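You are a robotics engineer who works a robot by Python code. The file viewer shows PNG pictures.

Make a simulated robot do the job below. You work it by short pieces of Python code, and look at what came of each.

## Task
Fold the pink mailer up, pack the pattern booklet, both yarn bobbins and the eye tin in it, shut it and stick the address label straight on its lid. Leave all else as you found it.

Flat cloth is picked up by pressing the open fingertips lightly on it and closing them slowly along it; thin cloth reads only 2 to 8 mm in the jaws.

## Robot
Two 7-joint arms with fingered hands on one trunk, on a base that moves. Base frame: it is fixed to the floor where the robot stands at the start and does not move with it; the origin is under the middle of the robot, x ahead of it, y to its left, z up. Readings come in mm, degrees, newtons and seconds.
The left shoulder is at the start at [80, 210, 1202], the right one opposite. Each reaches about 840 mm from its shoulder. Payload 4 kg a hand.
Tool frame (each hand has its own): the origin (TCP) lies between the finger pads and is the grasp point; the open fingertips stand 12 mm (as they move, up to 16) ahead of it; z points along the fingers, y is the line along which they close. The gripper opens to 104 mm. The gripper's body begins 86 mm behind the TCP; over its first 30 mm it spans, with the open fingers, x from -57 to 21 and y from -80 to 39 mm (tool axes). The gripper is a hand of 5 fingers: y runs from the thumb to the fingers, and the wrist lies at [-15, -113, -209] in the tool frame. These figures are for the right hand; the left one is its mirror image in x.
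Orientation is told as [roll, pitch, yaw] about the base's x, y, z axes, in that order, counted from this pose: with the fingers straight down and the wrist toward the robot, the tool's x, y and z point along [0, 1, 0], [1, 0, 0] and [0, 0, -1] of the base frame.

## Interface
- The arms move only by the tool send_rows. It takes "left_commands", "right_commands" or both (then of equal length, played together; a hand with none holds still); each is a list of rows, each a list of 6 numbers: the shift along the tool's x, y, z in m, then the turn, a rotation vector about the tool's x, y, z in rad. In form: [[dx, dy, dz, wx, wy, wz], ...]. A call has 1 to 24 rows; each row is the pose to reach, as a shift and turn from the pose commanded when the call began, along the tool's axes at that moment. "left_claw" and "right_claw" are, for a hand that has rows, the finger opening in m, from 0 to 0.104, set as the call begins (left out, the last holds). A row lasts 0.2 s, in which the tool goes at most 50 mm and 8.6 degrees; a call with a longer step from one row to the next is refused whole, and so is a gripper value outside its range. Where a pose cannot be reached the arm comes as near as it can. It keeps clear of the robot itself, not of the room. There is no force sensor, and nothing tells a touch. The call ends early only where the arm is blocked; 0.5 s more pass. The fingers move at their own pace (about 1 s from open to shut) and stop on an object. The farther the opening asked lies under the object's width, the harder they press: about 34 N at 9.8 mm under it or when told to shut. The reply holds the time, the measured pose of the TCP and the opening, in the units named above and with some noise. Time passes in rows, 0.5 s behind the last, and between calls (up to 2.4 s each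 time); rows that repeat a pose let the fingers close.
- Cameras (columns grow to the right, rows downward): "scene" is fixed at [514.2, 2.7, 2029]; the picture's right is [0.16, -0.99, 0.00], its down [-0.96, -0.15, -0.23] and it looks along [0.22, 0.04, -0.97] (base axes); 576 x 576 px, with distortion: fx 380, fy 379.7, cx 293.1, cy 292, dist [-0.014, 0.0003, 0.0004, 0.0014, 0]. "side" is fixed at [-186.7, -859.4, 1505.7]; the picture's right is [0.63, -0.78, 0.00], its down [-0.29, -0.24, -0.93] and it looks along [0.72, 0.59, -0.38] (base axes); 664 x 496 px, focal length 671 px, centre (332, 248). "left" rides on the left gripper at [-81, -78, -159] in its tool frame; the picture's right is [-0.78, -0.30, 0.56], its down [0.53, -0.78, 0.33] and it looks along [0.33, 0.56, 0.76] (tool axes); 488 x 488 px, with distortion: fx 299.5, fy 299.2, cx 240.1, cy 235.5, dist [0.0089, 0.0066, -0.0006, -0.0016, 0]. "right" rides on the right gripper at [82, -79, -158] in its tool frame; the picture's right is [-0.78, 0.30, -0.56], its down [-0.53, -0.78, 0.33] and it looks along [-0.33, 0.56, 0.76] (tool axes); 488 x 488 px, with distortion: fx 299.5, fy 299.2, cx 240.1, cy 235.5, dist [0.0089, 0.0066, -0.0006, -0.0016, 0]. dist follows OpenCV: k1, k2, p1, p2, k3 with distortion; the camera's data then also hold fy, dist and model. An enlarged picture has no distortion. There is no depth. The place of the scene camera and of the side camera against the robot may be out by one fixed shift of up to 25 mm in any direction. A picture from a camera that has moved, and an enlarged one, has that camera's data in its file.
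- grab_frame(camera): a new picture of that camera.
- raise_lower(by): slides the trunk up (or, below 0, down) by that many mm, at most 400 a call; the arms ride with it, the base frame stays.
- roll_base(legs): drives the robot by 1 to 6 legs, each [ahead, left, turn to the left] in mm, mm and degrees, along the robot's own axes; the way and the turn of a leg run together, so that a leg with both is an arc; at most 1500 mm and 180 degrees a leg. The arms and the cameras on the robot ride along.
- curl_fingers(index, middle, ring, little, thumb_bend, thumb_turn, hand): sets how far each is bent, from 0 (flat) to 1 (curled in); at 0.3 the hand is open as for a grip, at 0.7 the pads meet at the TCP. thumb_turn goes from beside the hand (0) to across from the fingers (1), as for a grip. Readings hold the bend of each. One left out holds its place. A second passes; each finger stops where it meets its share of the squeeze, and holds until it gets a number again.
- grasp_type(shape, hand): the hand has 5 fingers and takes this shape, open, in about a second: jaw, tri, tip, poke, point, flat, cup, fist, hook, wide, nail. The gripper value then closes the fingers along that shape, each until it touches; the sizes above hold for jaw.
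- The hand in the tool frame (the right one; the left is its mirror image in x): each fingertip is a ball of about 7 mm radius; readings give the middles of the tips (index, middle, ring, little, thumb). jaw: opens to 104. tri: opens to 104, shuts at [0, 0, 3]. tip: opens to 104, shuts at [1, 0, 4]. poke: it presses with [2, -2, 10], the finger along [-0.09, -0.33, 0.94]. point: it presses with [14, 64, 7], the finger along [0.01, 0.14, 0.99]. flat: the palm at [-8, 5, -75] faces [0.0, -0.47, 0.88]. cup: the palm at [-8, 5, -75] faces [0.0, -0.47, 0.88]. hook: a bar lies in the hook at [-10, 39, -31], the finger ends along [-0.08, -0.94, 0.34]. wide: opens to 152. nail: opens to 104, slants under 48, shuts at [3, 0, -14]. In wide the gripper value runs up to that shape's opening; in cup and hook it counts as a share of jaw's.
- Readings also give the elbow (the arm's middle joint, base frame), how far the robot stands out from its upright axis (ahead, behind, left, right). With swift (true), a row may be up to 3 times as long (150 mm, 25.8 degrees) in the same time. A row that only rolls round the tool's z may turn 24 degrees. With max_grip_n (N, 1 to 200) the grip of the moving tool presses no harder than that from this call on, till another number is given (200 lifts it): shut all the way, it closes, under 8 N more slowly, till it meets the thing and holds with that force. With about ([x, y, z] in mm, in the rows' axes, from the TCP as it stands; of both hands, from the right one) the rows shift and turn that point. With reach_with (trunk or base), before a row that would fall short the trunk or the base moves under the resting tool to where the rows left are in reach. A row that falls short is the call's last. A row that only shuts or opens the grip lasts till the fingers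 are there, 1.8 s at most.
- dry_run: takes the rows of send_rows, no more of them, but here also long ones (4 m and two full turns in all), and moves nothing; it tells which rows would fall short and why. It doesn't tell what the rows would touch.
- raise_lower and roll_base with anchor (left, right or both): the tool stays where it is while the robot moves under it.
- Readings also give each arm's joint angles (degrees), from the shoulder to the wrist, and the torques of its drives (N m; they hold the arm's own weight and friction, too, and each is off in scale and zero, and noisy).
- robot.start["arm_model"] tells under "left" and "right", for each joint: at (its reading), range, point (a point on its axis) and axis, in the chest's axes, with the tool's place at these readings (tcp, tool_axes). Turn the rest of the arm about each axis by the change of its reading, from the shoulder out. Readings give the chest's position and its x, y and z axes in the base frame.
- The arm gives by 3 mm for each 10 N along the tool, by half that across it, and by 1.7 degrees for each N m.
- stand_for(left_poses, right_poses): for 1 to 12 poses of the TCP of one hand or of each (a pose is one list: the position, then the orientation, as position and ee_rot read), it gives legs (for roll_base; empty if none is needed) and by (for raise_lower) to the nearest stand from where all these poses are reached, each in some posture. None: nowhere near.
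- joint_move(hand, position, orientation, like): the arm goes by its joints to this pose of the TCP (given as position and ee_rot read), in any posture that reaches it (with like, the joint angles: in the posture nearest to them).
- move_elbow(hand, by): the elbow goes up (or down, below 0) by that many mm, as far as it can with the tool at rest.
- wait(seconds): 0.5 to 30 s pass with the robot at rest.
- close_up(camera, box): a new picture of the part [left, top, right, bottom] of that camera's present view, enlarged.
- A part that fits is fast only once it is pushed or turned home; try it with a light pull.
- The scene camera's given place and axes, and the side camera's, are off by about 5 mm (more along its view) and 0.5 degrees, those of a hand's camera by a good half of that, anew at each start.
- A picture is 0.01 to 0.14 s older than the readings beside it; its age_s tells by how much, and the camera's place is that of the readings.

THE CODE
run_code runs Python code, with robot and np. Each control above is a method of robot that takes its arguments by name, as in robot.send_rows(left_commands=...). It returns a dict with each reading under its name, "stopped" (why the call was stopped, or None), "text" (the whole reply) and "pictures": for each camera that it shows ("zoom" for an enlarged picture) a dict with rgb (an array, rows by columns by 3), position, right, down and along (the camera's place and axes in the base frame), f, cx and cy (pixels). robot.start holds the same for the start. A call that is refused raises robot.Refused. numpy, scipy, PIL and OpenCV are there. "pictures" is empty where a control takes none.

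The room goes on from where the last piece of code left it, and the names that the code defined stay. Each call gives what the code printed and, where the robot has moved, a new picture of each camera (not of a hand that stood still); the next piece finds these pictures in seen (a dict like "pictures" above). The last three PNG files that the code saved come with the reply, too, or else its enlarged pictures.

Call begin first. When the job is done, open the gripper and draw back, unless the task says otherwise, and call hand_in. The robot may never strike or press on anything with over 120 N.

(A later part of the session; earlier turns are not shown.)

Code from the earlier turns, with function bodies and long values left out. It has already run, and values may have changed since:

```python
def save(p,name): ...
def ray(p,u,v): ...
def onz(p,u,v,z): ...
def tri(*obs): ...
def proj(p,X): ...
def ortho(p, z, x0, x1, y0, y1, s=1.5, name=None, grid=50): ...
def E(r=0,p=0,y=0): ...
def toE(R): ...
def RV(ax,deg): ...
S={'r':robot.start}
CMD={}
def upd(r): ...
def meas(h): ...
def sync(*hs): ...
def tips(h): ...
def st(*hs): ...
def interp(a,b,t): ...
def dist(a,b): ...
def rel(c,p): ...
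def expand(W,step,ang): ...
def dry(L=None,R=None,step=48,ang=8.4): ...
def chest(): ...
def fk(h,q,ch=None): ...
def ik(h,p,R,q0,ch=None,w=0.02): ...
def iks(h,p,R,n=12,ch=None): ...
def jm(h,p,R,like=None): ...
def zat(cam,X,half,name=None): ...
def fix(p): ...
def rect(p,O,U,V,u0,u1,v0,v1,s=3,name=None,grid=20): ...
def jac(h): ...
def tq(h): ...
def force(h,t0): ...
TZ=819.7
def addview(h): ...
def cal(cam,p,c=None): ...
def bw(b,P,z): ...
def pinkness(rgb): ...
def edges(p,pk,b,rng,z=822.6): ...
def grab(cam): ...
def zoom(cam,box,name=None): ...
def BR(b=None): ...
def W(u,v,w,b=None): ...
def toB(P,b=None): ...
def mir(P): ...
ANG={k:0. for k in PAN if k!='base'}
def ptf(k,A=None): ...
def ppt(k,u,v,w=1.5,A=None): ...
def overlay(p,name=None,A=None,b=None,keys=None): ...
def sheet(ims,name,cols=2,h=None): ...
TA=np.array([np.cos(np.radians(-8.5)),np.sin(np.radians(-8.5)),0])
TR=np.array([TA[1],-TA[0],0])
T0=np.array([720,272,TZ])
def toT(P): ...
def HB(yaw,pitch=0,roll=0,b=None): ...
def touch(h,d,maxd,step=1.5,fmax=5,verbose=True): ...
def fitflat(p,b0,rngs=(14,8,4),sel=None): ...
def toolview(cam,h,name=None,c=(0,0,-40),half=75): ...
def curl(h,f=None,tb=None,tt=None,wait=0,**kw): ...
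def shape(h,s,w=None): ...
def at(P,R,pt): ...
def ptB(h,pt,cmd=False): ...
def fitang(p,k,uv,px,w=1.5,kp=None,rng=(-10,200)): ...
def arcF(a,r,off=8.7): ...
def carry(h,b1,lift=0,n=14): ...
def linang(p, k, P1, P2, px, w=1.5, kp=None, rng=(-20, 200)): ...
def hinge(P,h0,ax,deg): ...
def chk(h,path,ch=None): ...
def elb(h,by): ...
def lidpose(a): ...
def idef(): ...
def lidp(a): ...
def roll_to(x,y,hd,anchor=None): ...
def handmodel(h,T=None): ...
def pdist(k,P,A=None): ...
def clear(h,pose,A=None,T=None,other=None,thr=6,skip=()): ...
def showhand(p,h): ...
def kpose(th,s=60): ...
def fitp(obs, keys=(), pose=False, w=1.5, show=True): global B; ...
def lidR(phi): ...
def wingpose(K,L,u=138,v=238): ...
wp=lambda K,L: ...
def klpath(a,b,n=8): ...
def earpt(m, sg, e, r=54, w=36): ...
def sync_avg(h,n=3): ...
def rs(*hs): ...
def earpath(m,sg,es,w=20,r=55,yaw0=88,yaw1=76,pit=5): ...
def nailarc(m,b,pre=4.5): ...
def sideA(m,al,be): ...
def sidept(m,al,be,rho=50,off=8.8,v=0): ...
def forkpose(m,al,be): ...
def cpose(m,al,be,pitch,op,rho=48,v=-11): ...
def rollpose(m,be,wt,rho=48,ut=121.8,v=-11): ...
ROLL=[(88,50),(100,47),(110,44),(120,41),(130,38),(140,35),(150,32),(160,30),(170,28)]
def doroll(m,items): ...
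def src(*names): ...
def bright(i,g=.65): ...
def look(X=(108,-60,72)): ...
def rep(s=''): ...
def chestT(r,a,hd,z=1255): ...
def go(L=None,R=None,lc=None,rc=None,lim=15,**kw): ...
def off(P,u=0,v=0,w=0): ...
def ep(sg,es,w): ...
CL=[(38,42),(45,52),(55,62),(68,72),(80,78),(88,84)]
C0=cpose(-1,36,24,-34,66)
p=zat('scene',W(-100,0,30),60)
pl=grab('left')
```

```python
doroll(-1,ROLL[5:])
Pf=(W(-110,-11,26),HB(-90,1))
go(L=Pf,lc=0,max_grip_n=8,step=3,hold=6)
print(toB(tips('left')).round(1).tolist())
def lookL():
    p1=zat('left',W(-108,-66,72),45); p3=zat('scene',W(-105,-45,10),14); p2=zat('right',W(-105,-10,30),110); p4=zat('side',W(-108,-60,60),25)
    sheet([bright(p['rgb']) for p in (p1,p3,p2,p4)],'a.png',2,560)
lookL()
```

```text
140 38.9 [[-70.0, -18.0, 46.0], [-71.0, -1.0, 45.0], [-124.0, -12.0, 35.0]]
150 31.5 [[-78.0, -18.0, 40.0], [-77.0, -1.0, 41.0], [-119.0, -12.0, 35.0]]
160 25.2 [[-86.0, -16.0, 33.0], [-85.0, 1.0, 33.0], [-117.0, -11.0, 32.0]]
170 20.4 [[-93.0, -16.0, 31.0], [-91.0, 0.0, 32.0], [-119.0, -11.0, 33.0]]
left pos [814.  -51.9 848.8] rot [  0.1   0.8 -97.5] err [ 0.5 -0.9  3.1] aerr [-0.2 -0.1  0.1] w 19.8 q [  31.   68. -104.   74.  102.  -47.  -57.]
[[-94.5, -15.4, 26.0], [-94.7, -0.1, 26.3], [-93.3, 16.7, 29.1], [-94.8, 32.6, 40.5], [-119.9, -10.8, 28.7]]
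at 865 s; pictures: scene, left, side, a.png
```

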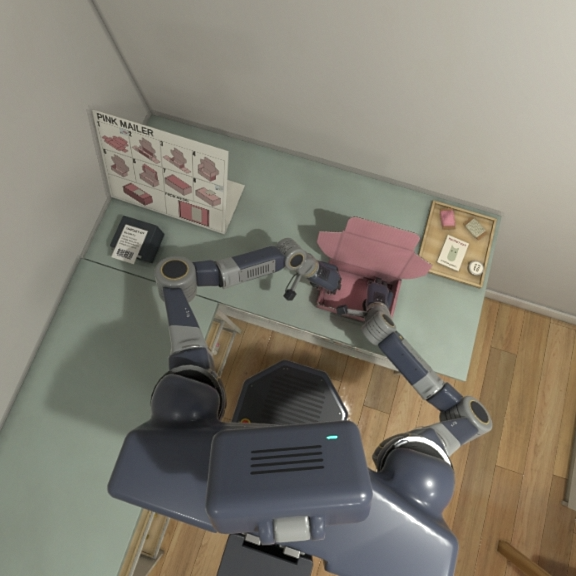

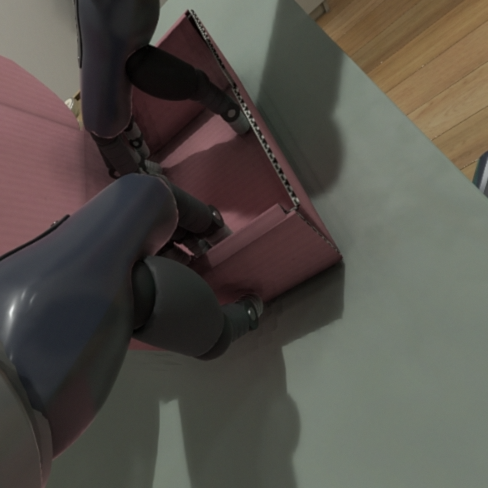

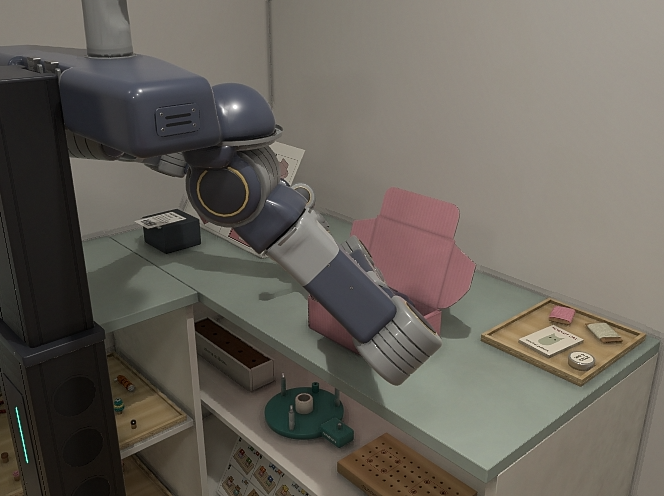

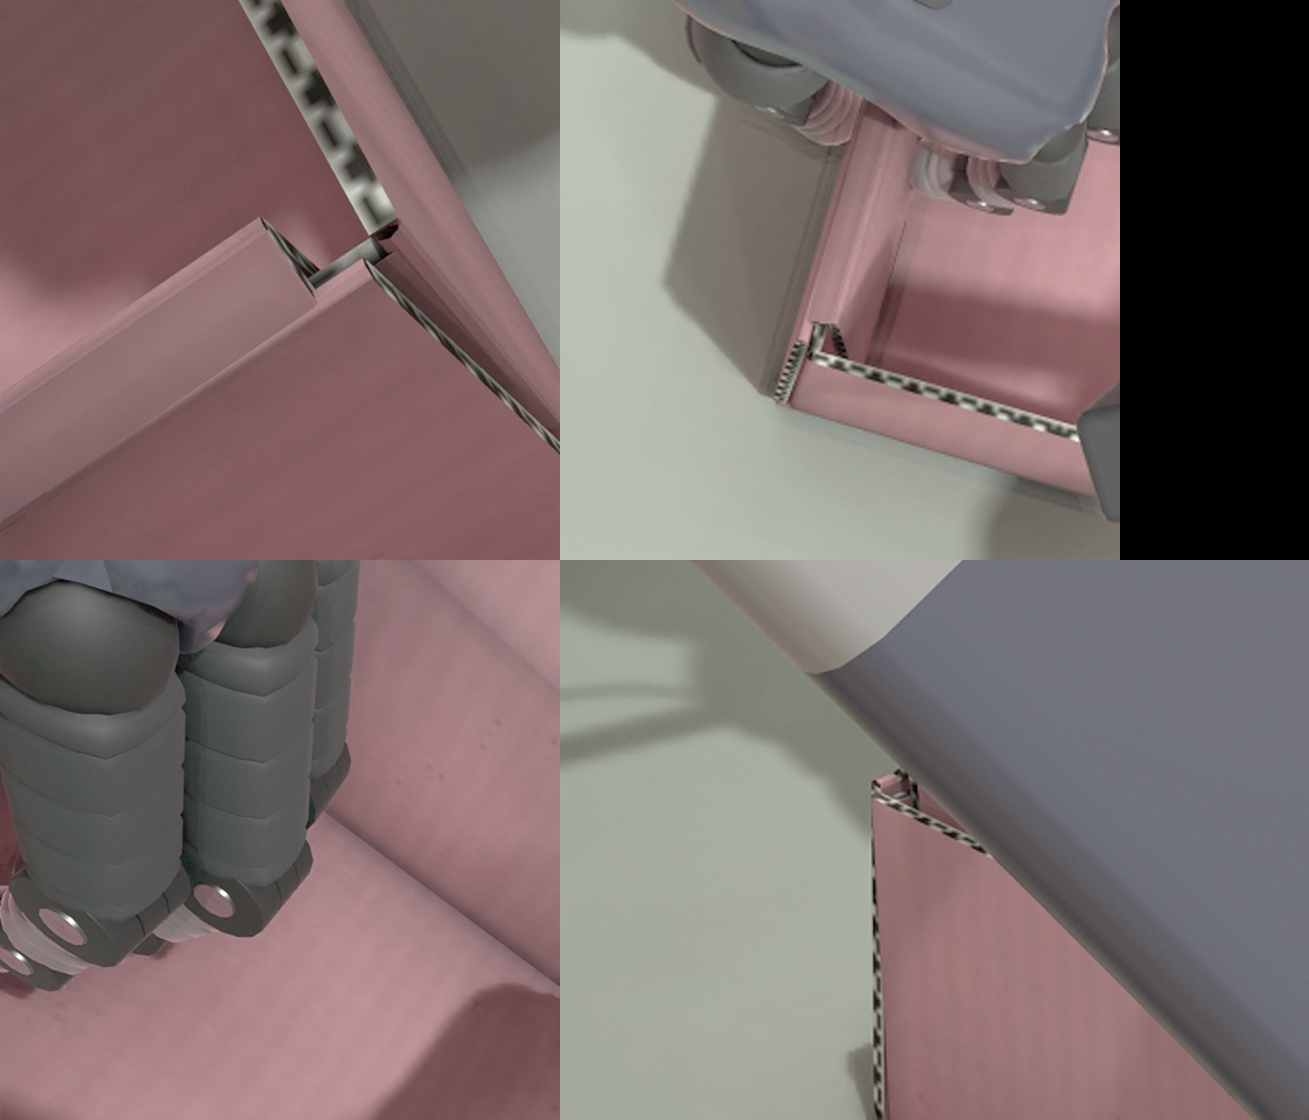

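```python
ims=[]
for g in (12,16,21):
    go(lc=0,max_grip_n=g,hold=4,quiet=True)
    print(g,S['r']['left_grip_width'],toB(tips('left'))[[0,1,4]].round(1).tolist(),(meas('left')[0]-CMD['left'][0]).round(1))
    ims+=[zat('scene',W(-105,-45,10),14)['rgb'],zat('left',W(-108,-66,72),45)['rgb']]
sheet([bright(i) for i in ims[0::2]+ims[1::2]],'a.png',3,500)
```

```text
12 15.5 [[-96.9, -17.1, 23.4], [-95.0, -0.2, 23.6], [-118.4, -11.4, 26.2]] [-0.4 -1.3  0.9]
16 13.4 [[-97.6, -18.5, 24.3], [-97.3, -2.3, 25.1], [-118.1, -12.4, 27.0]] [-1.1 -0.4  1.7]
21 9.2 [[-99.7, -17.5, 25.0], [-98.8, 0.2, 24.5], [-117.7, -12.7, 26.5]] [-0.8  0.1  1.7]
at 869 s; pictures: scene, left, side, a.png
```

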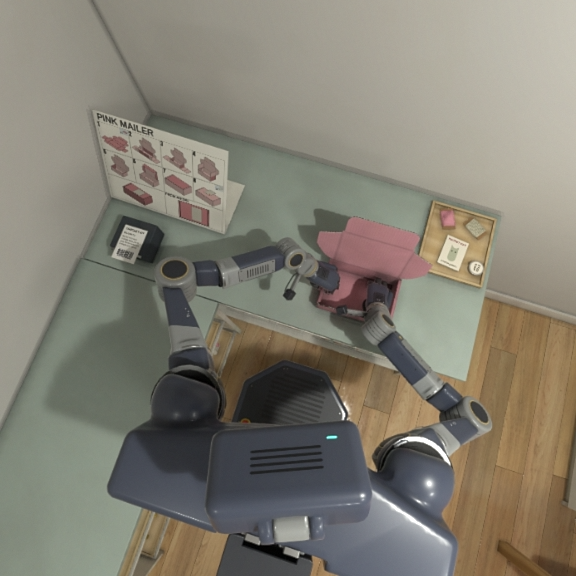

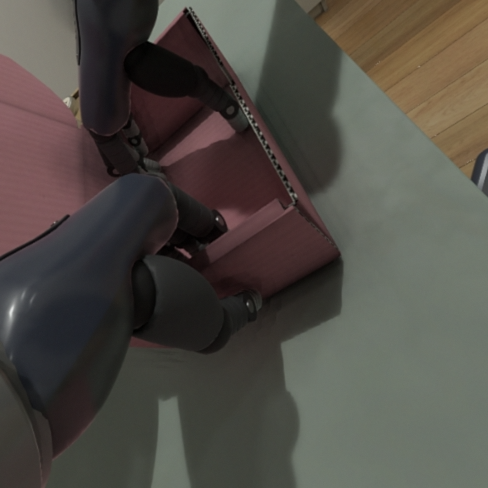

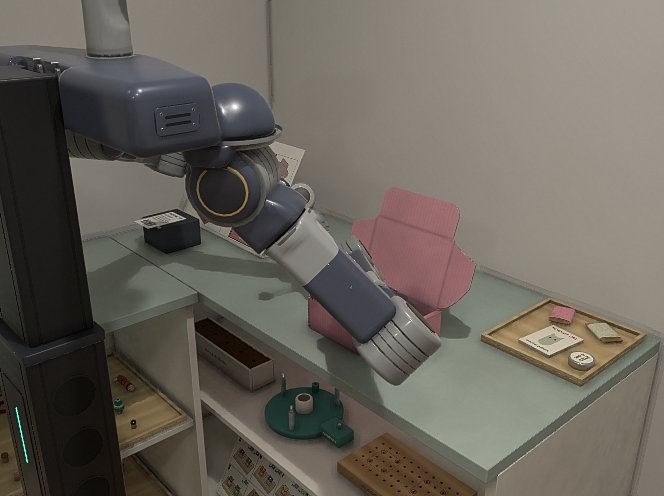

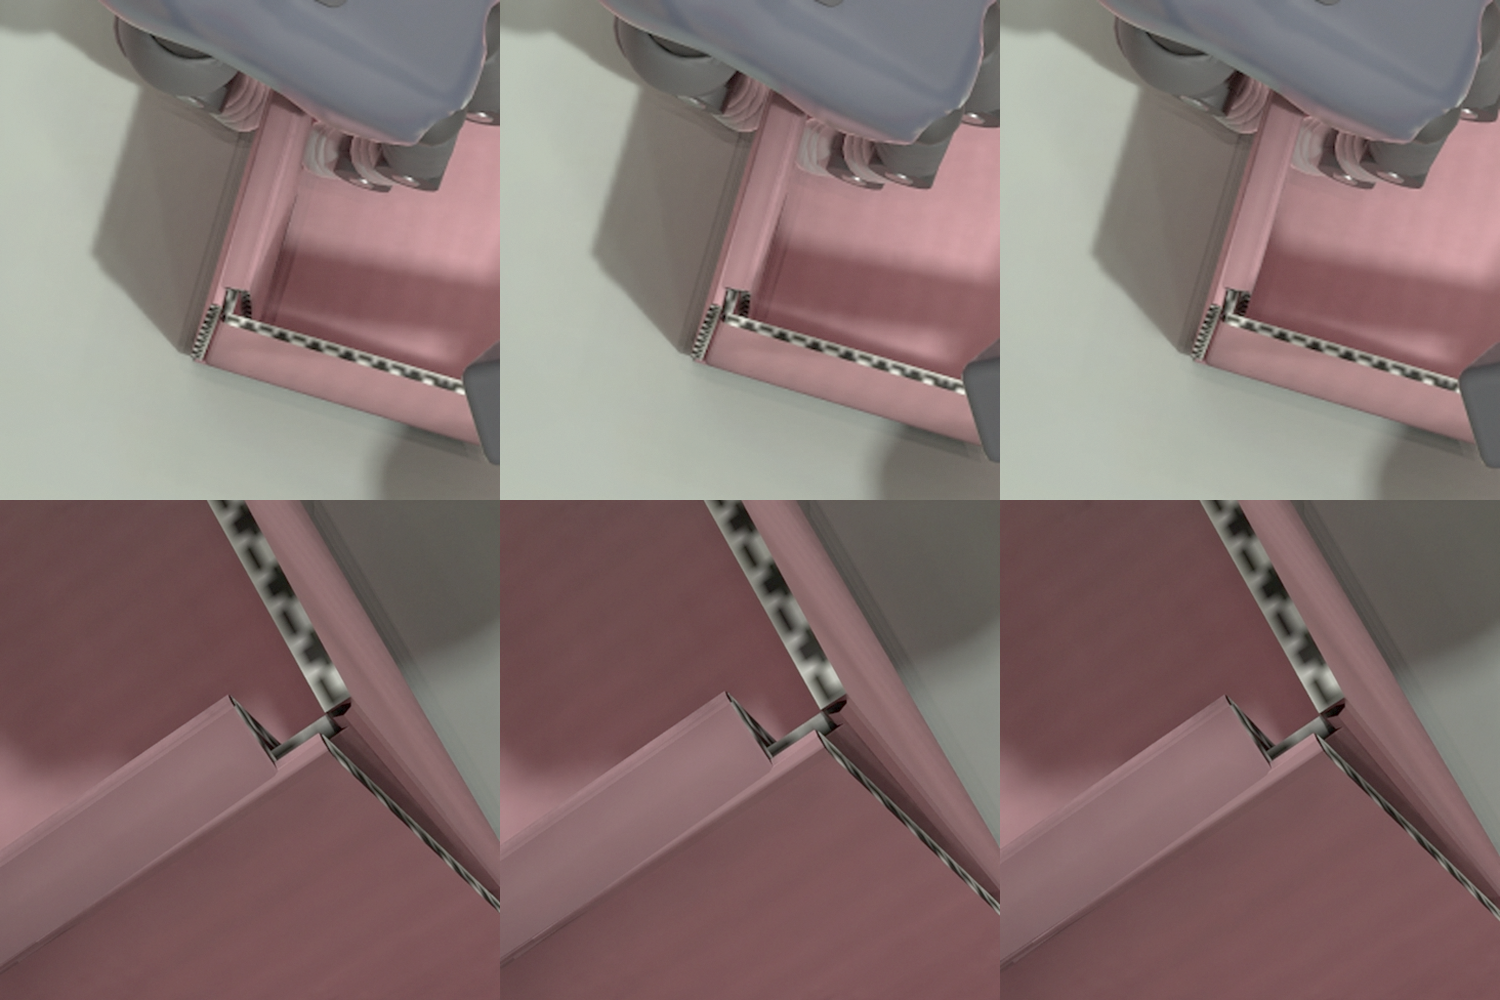

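```python
p,R=CMD['right']
go(R=[(p+[0,0,15],R)],step=5,quiet=True,max_grip_n=200); go(rc=70,hold=2,quiet=True)
go(R=[(p+[0,0,60],R),(W(38,-20,150),R)],step=20,quiet=True)
print(S['r']['left_grip_width'])
shape('right','point'); IP=np.array(S['r']['right_fingertips'][0])
Rr=HB(5,0)
path=[at(W(-10,-45,130),Rr,IP),at(W(-70,-56,115),Rr,IP),at(W(-107.5,-54,98),Rr,IP)]
for P in path: print(clear('right',P,other=meas('left')))
chk('right',path)
p=zat('scene',W(0,0,30),70); sheet([overlay(p,A={**ANG,**sideA(-1,90,180)})],'a.png',1,800)
```

```text
9.2
right point [[14.7, 61.4, 0.9], [-8.2, -8.3, -56.8], [-25.4, -9.4, -61.7], [-37.7, -10.0, -65.8], [18.9, 31.1, -26.8]]

HAND idx-palm 19
HAND idx-palm 19
right [  42.   69. -108.  127.   26.  -85.   85.] e 0.0 mg 20 elbow [ 335. -211.  337.]
right [  25.   70. -109.  121.   26.  -90.   97.] e 0.0 mg 25 elbow [ 266. -156.  339.]
right [  16.   66. -107.  114.   24.  -91.   98.] e 0.0 mg 24 elbow [ 227. -145.  319.]
at 875 s; pictures: scene, right, side, a.png
```

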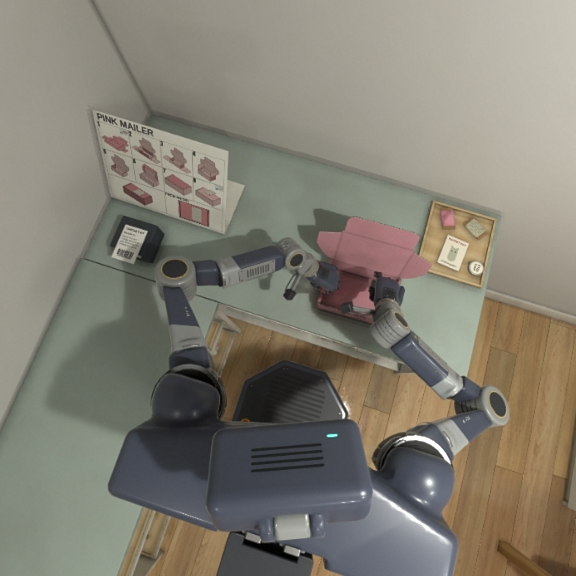

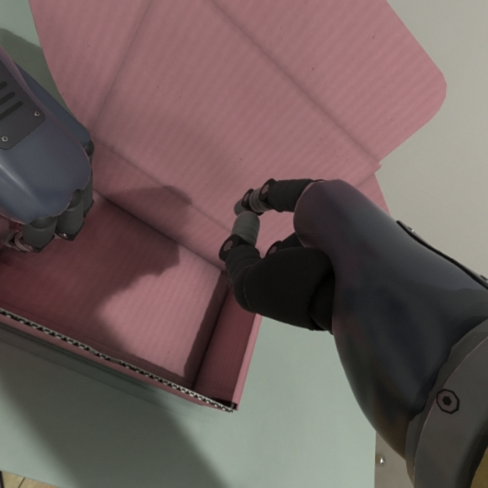

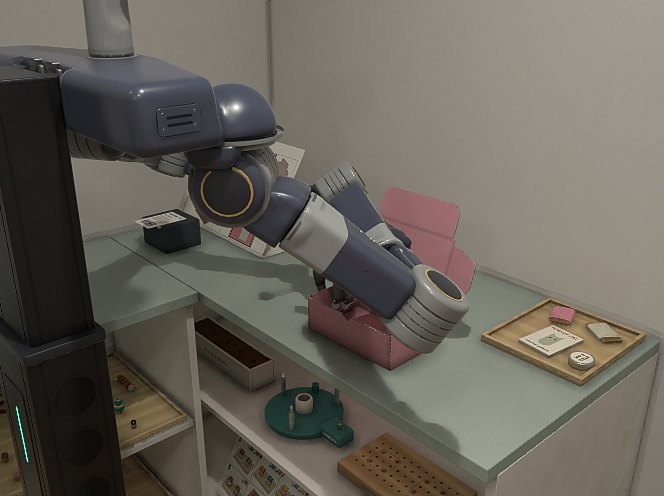

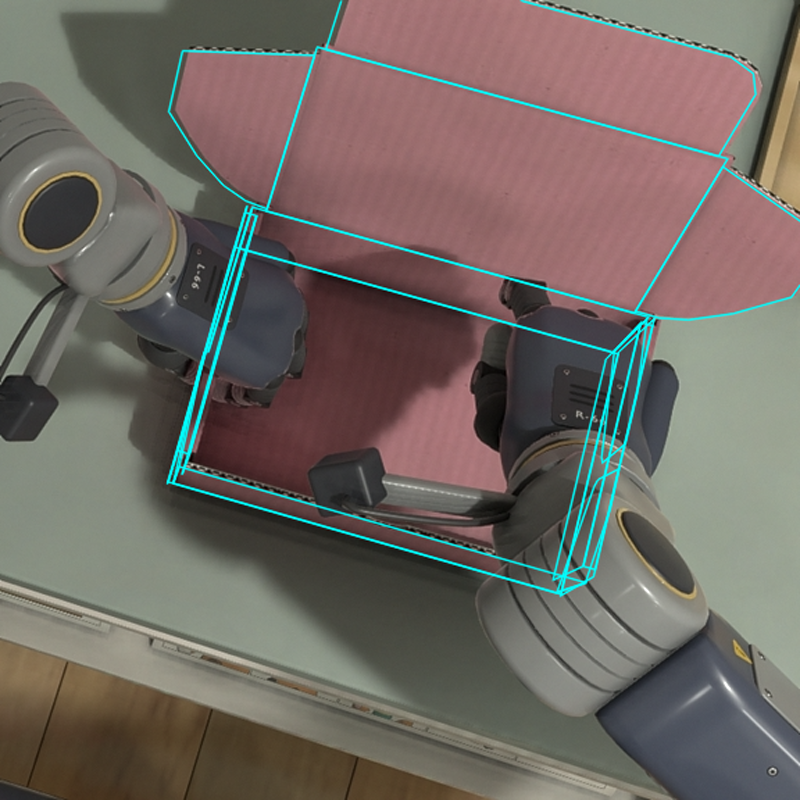

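```python
go(R=path,step=25)
X=W(-106,-60,72)
p1=zat('left',X,60); p2=zat('right',X,60); p3=zat('side',X,26)
sheet([bright(p['rgb']) for p in (p1,p2,p3)],'a.png',3,560)
```

```text
right pos [706.5 -59.2 917.5] rot [-0.4  0.1 -2.9] err [-2.   0.5 -1.1] aerr [-0.4  0.1 -0.3] w 0.0 q [ 22.  44. -96. 115.   8. -98.  77.]
at 878 s; pictures: scene, right, side, a.png
```

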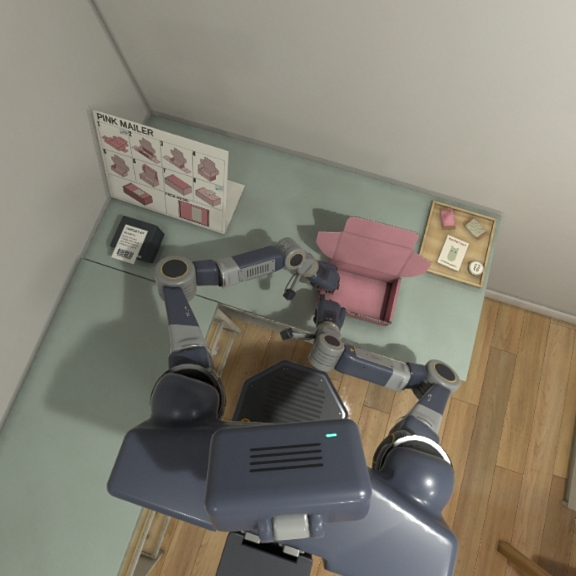

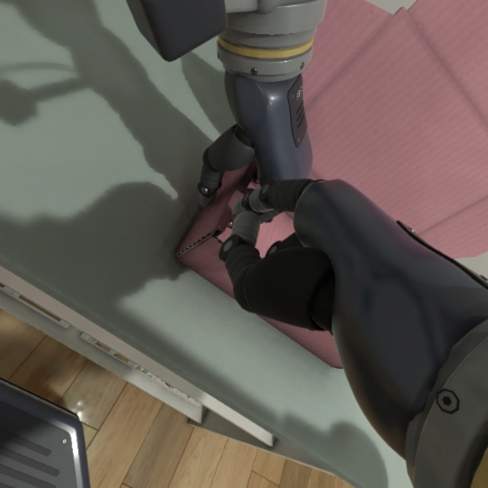

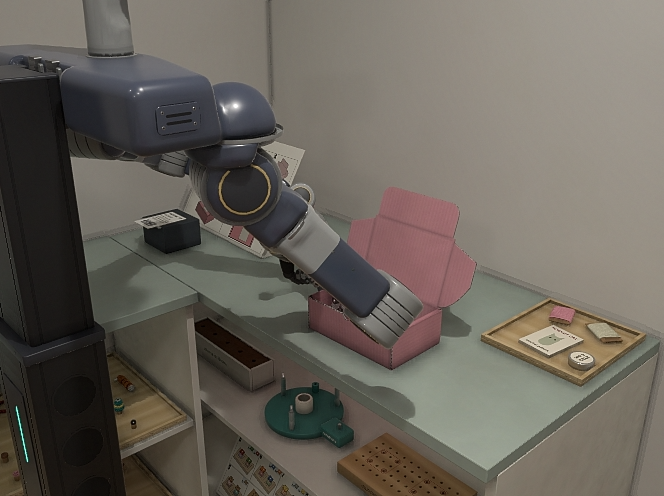

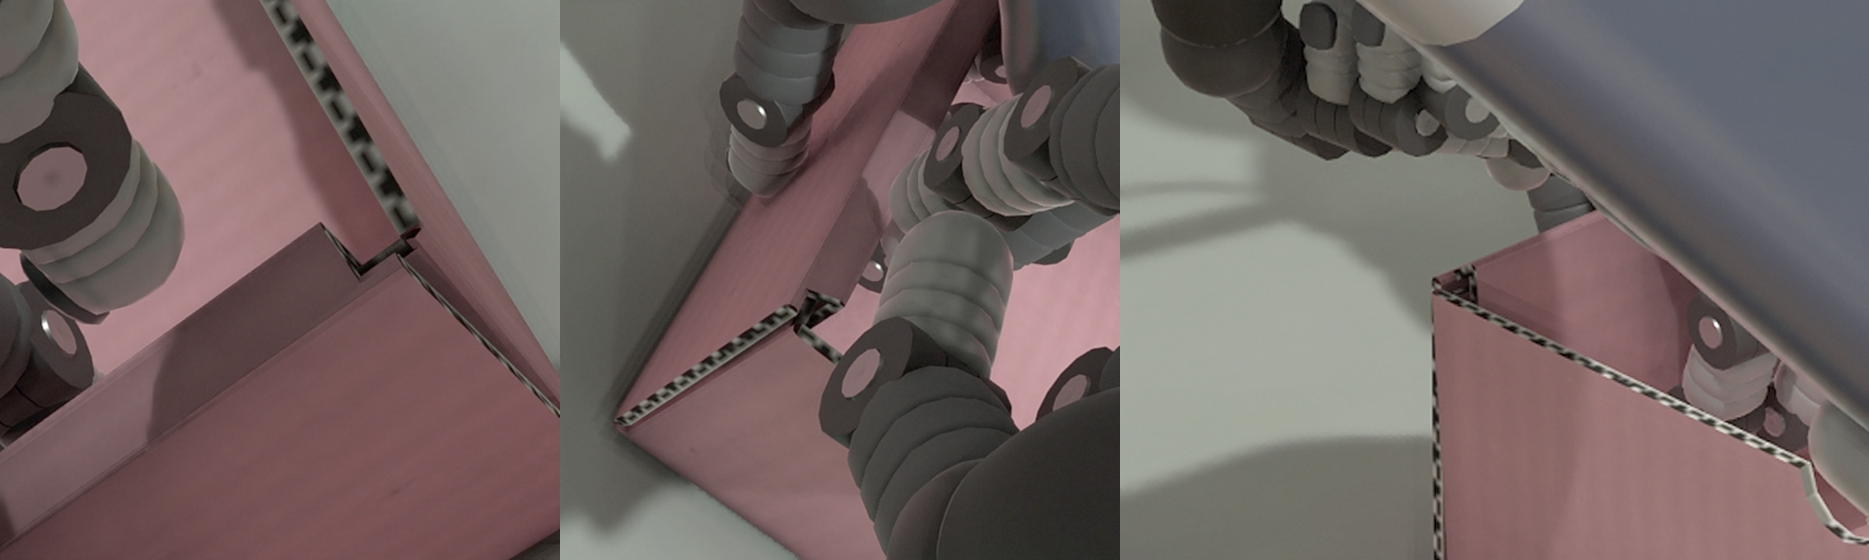

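```python
k1=488/560;k3=496/560
X,e=tri((p1,322*k1,224*k1),(p2,(843-560)*k1,302*k1),(p3,(1474-1120)*k3,266*k3)); print('inner corner',toB(X),e); ui=toB(X)[0]
X,e=tri((p1,398*k1,255*k1),(p2,(793-560)*k1,306*k1),(p3,(1436-1120)*k3,279*k3)); print('outer corner',toB(X),e)
X,e=tri((p1,115*k1,240*k1),(p2,(925-560)*k1,200*k1),(p3,(1518-1120)*k3,160*k3)); print('tip',toB(X),e,toB(tips('right'))[0])
```

```text
inner corner [-106.2  -66.9   77.6] [1.1, 0.5, 0.7]
outer corner [-112.2  -71.4   74.3] [0.9, 0.3, 0.7]
tip [-107.7  -53.7   95.1] [1.0, 0.6, 0.5] [-107.4  -55.9   96.7]
at 878 s; pictures: none, as the robot has not moved
```

```python
def rep(s=''): print(s,S['r']['left_grip_width'],'Rtip',toB(tips('right'))[0].round(1),'err',(meas('right')[0]-CMD['right'][0]).round(1),'L',toB(tips('left'))[[0,1,4]].round(1).tolist())
go(R=at(W(-106,-54,88),Rr,IP),step=5,quiet=True); rep()
go(R=at(W(-106,-54,79),Rr,IP),step=2,hold=1,quiet=True); rep()
go(lc=0,max_grip_n=8,hold=3,quiet=True); rep(8)
go(R=at(W(-106,-54,75),Rr,IP),step=2,hold=1,quiet=True); rep()
go(lc=0,max_grip_n=4,hold=3,quiet=True); rep(4)
def lookL2():
    X=W(-106,-60,72)
    p1=zat('left',X,60); p2=zat('right',X,60); p3=zat('side',X,26)
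    sheet([bright(p['rgb']) for p in (p1,p2,p3)],'a.png',3,560)
lookL2()
```

```text
9.9 Rtip [-105.4  -56.4   88.3] err [-2.5  0.1  0.4] L [[-99.7, -17.4, 24.8], [-99.0, -1.5, 23.8], [-118.8, -11.6, 26.0]]
 9.8 Rtip [-103.7  -54.3   85.4] err [-2.4 -0.3  4.6] L [[-100.6, -16.7, 24.8], [-99.9, -0.3, 24.8], [-119.7, -10.9, 26.0]]
8 10.0 Rtip [-104.1  -54.3   85.5] err [-2.2 -0.5  4.3] L [[-99.8, -17.2, 25.0], [-99.8, -0.4, 24.6], [-119.6, -10.5, 25.0]]
 10.2 Rtip [-104.9  -53.8   84.8] err [-1.6  0.2  6.3] L [[-100.2, -17.2, 24.7], [-100.2, -0.4, 24.3], [-121.1, -11.5, 25.3]]
4 8.7 Rtip [-105.   -54.    84.3] err [-1.2  0.1  5.9] L [[-99.5, -16.6, 23.0], [-98.9, -0.1, 24.1], [-120.7, -10.9, 24.4]]
at 884 s; pictures: scene, right, side, a.png
```

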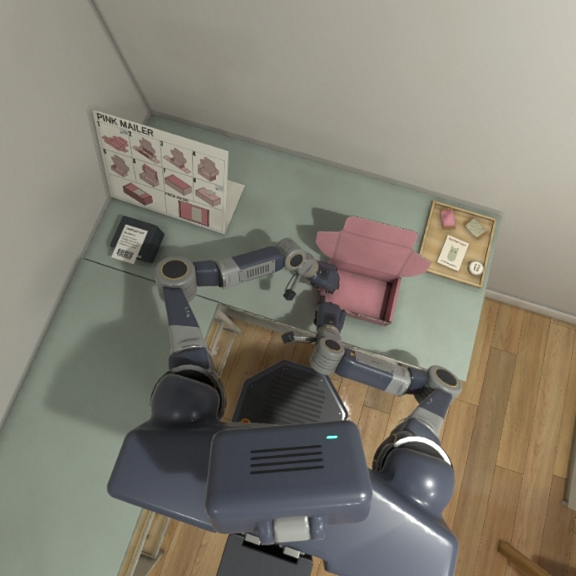

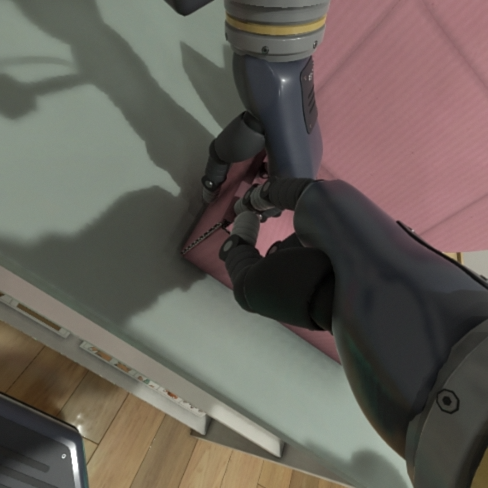

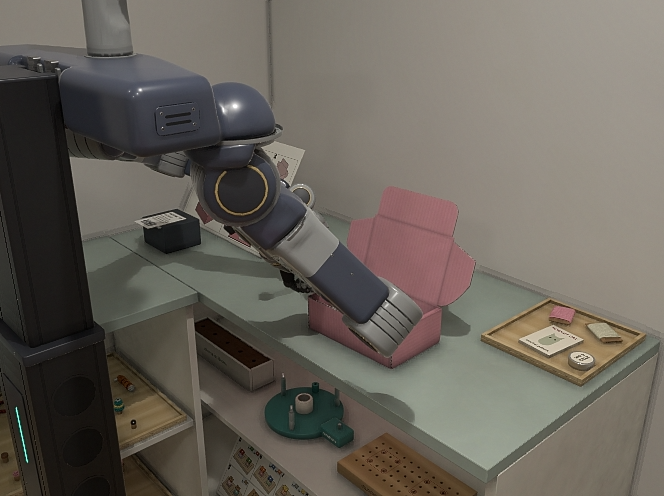

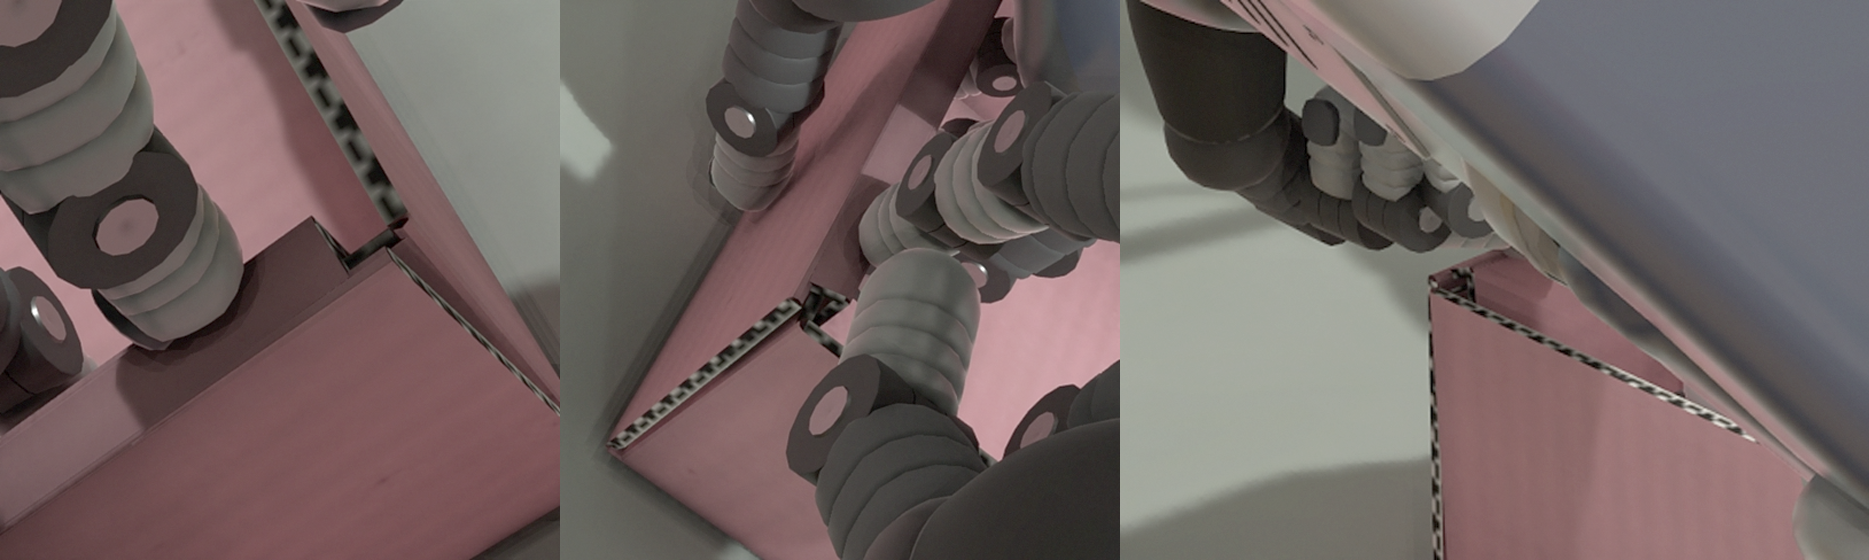

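```python
go(R=at(W(-108.5,-54,71.5),Rr,IP),step=2,hold=1,quiet=True); rep()
for op in (16,22,34):
    go(lc=op,hold=3,quiet=True); rep(op)
i0=zat('side',W(-106,-60,72),26)['rgb']
for w in (76,82,90,104):
    go(R=at(W(-108,-54,w),Rr,IP),step=3,hold=1,quiet=True); rep(w)
lookL2()
```

```text
8.2 Rtip [-108.2  -53.6   82.6] err [-1.9  0.2  6.8] L [[-100.7, -16.8, 21.4], [-100.1, -0.3, 22.5], [-121.6, -10.7, 22.2]]
16 17.2 Rtip [-107.2  -53.    82.1] err [-0.6  0.2  6.6] L [[-95.1, -17.0, 21.2], [-94.8, -0.2, 21.8], [-126.4, -9.8, 22.8]]
22 23.3 Rtip [-108.3  -53.2   82.1] err [-0.8  0.6  7. ] L [[-92.9, -16.3, 21.8], [-91.9, 0.5, 21.3], [-129.3, -11.2, 22.9]]
34 35.4 Rtip [-108.1  -53.2   82.1] err [-0.8  0.4  7. ] L [[-86.5, -17.4, 21.7], [-87.0, -0.5, 21.7], [-135.4, -11.3, 23.0]]
76 35.4 Rtip [-105.3  -53.4   81.4] err [-0.2 -1.5  3.5] L [[-86.7, -16.9, 21.5], [-87.2, -0.0, 21.5], [-135.6, -10.9, 22.8]]
82 35.4 Rtip [-106.   -56.9   82. ] err [-0.9 -0.5  0. ] L [[-87.7, -16.9, 19.8], [-88.2, -0.0, 19.6], [-136.6, -10.9, 21.0]]
90 35.4 Rtip [-107.2  -55.2   91.9] err [-2.1 -0.1  0.5] L [[-87.7, -17.0, 19.9], [-88.2, -0.1, 19.7], [-136.5, -11.0, 21.1]]
104 35.4 Rtip [-106.8  -54.3  105.1] err [-1.3 -0.6 -0.3] L [[-87.7, -17.0, 19.8], [-88.2, -0.1, 19.6], [-136.5, -11.0, 21.0]]
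at 893 s; pictures: scene, right, left, side, a.png
```

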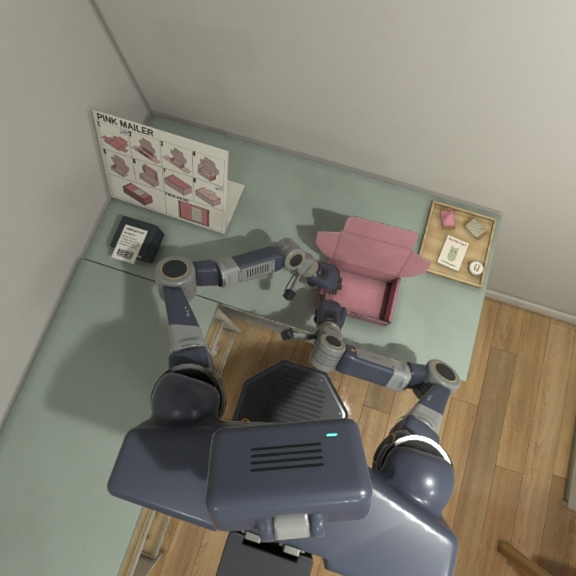

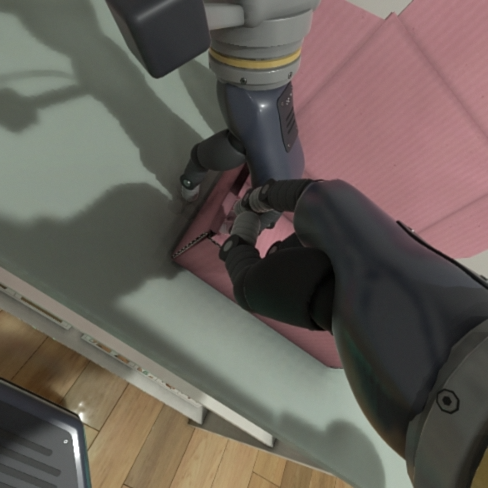

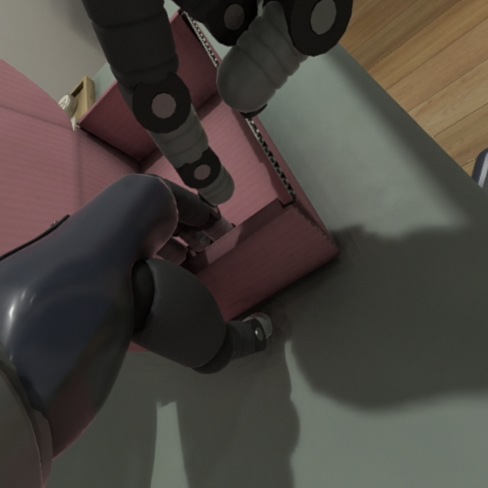

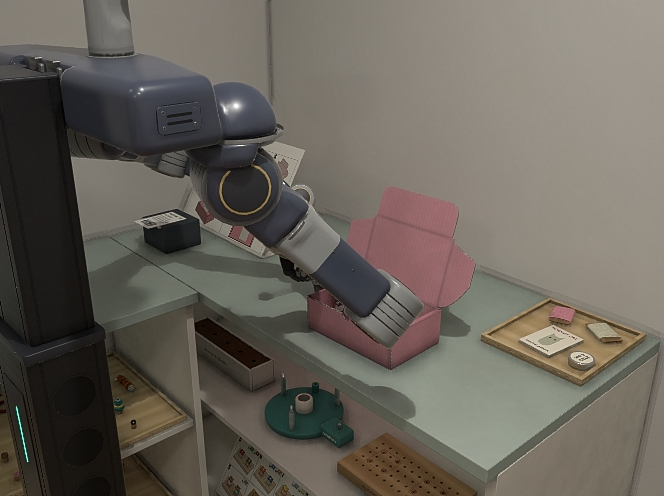

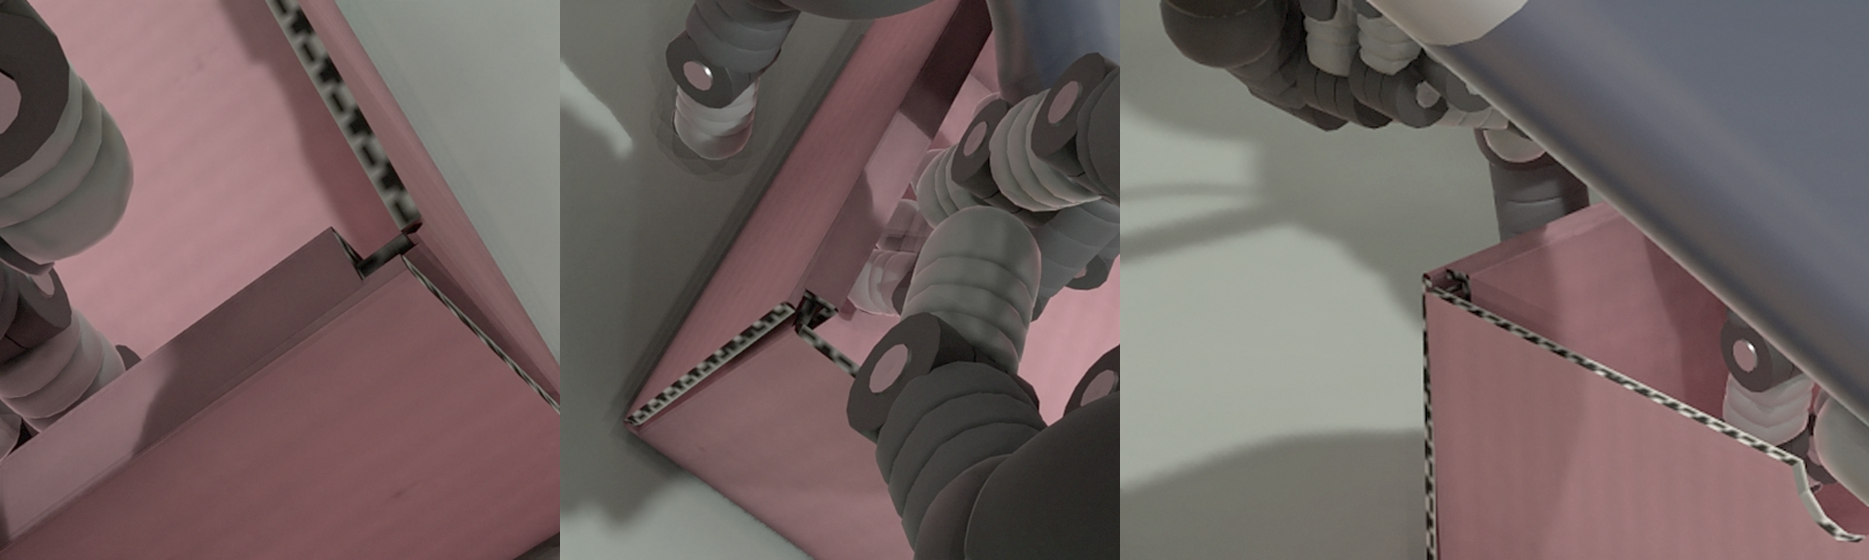

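```python
go(R=[at(W(-90,-56,125),Rr,IP),at(W(0,-50,140),Rr,IP),at(W(130,-30,160),HB(0,0),IP)],step=30,quiet=True)
go(lc=50,hold=2,quiet=True,max_grip_n=200)
p,R=CMD['left']
go(L=[(p+[0,0,45],R),(W(-125,-20,130),R),(W(-200,-40,150),R)],step=20,quiet=True)
ANG.update(sideA(-1,90,180))
p=zat('scene',W(0,0,30),60)
ims=[overlay(p),zat('right',W(-105,0,30),70)['rgb'],zat('left',W(105,0,30),60)['rgb'],zat('side',W(-60,0,50),70)['rgb']]
sheet([bright(i,.8) for i in ims],'a.png',2,650)
```

```text
at 900 s; pictures: scene, right, left, side, a.png
```

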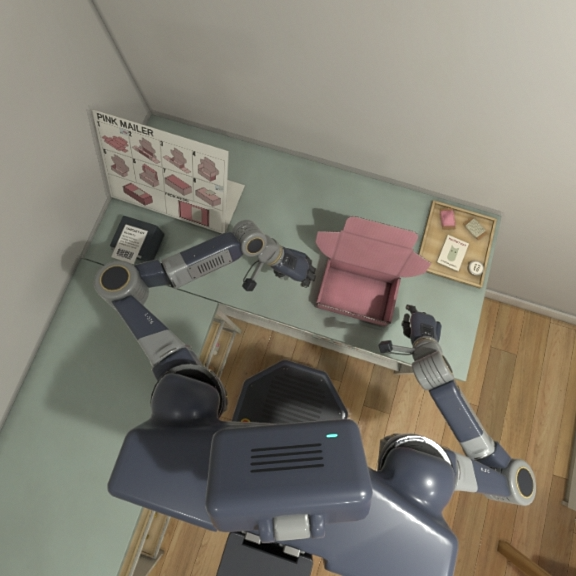

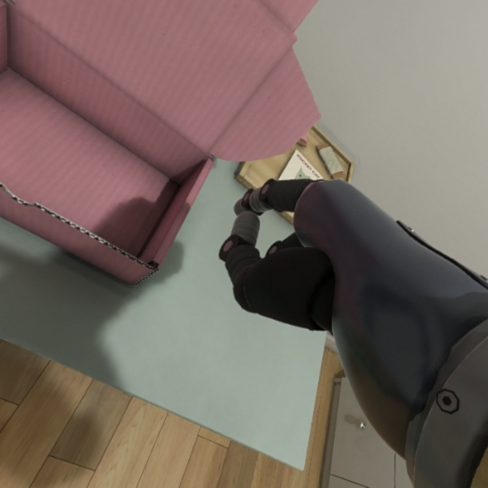

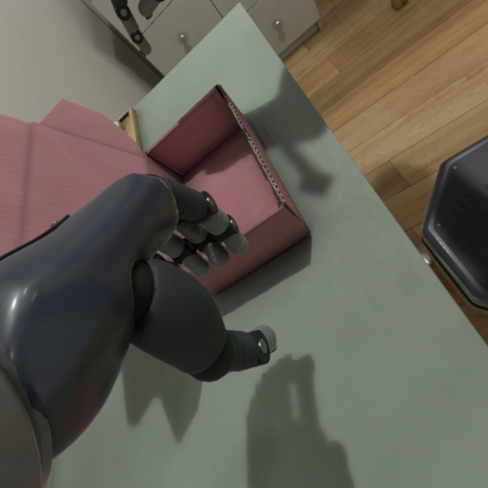

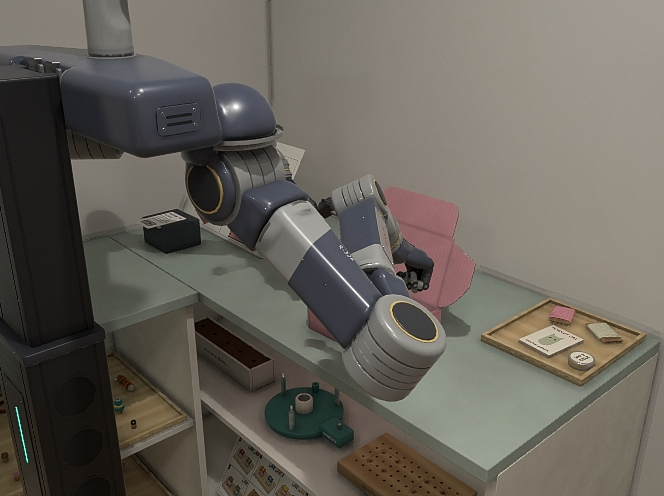

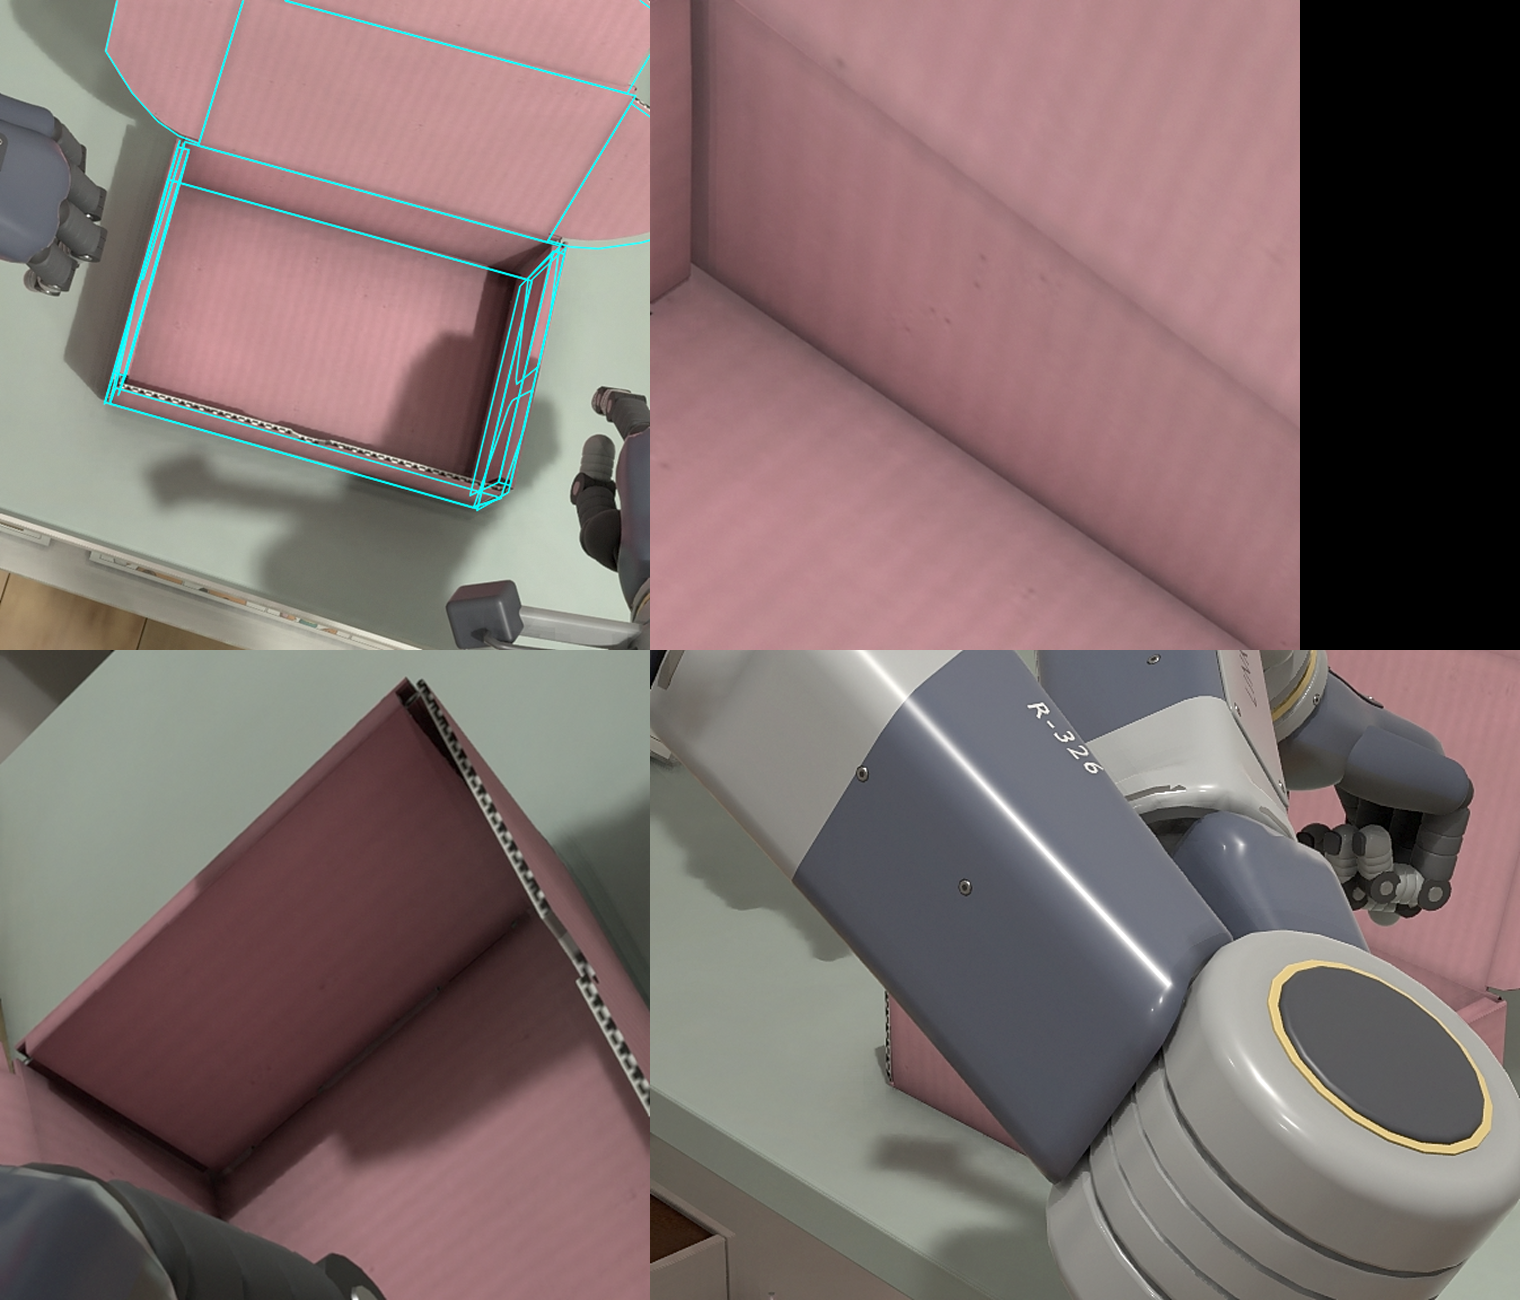

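```python
Xt=np.array([1050,-470,TZ+15])
ps=zat('scene',Xt,46); pd=zat('side',Xt,62)
PS,PD=ps,pd
sheet([ps['rgb'],pd['rgb']],'a.png',2,800)
o=rect(ps,T0+np.array([0,0,12]),TR,TA,560,840,280,620,3,'b.png',20)
```

```text
at 900 s; pictures: a.png, b.png
```

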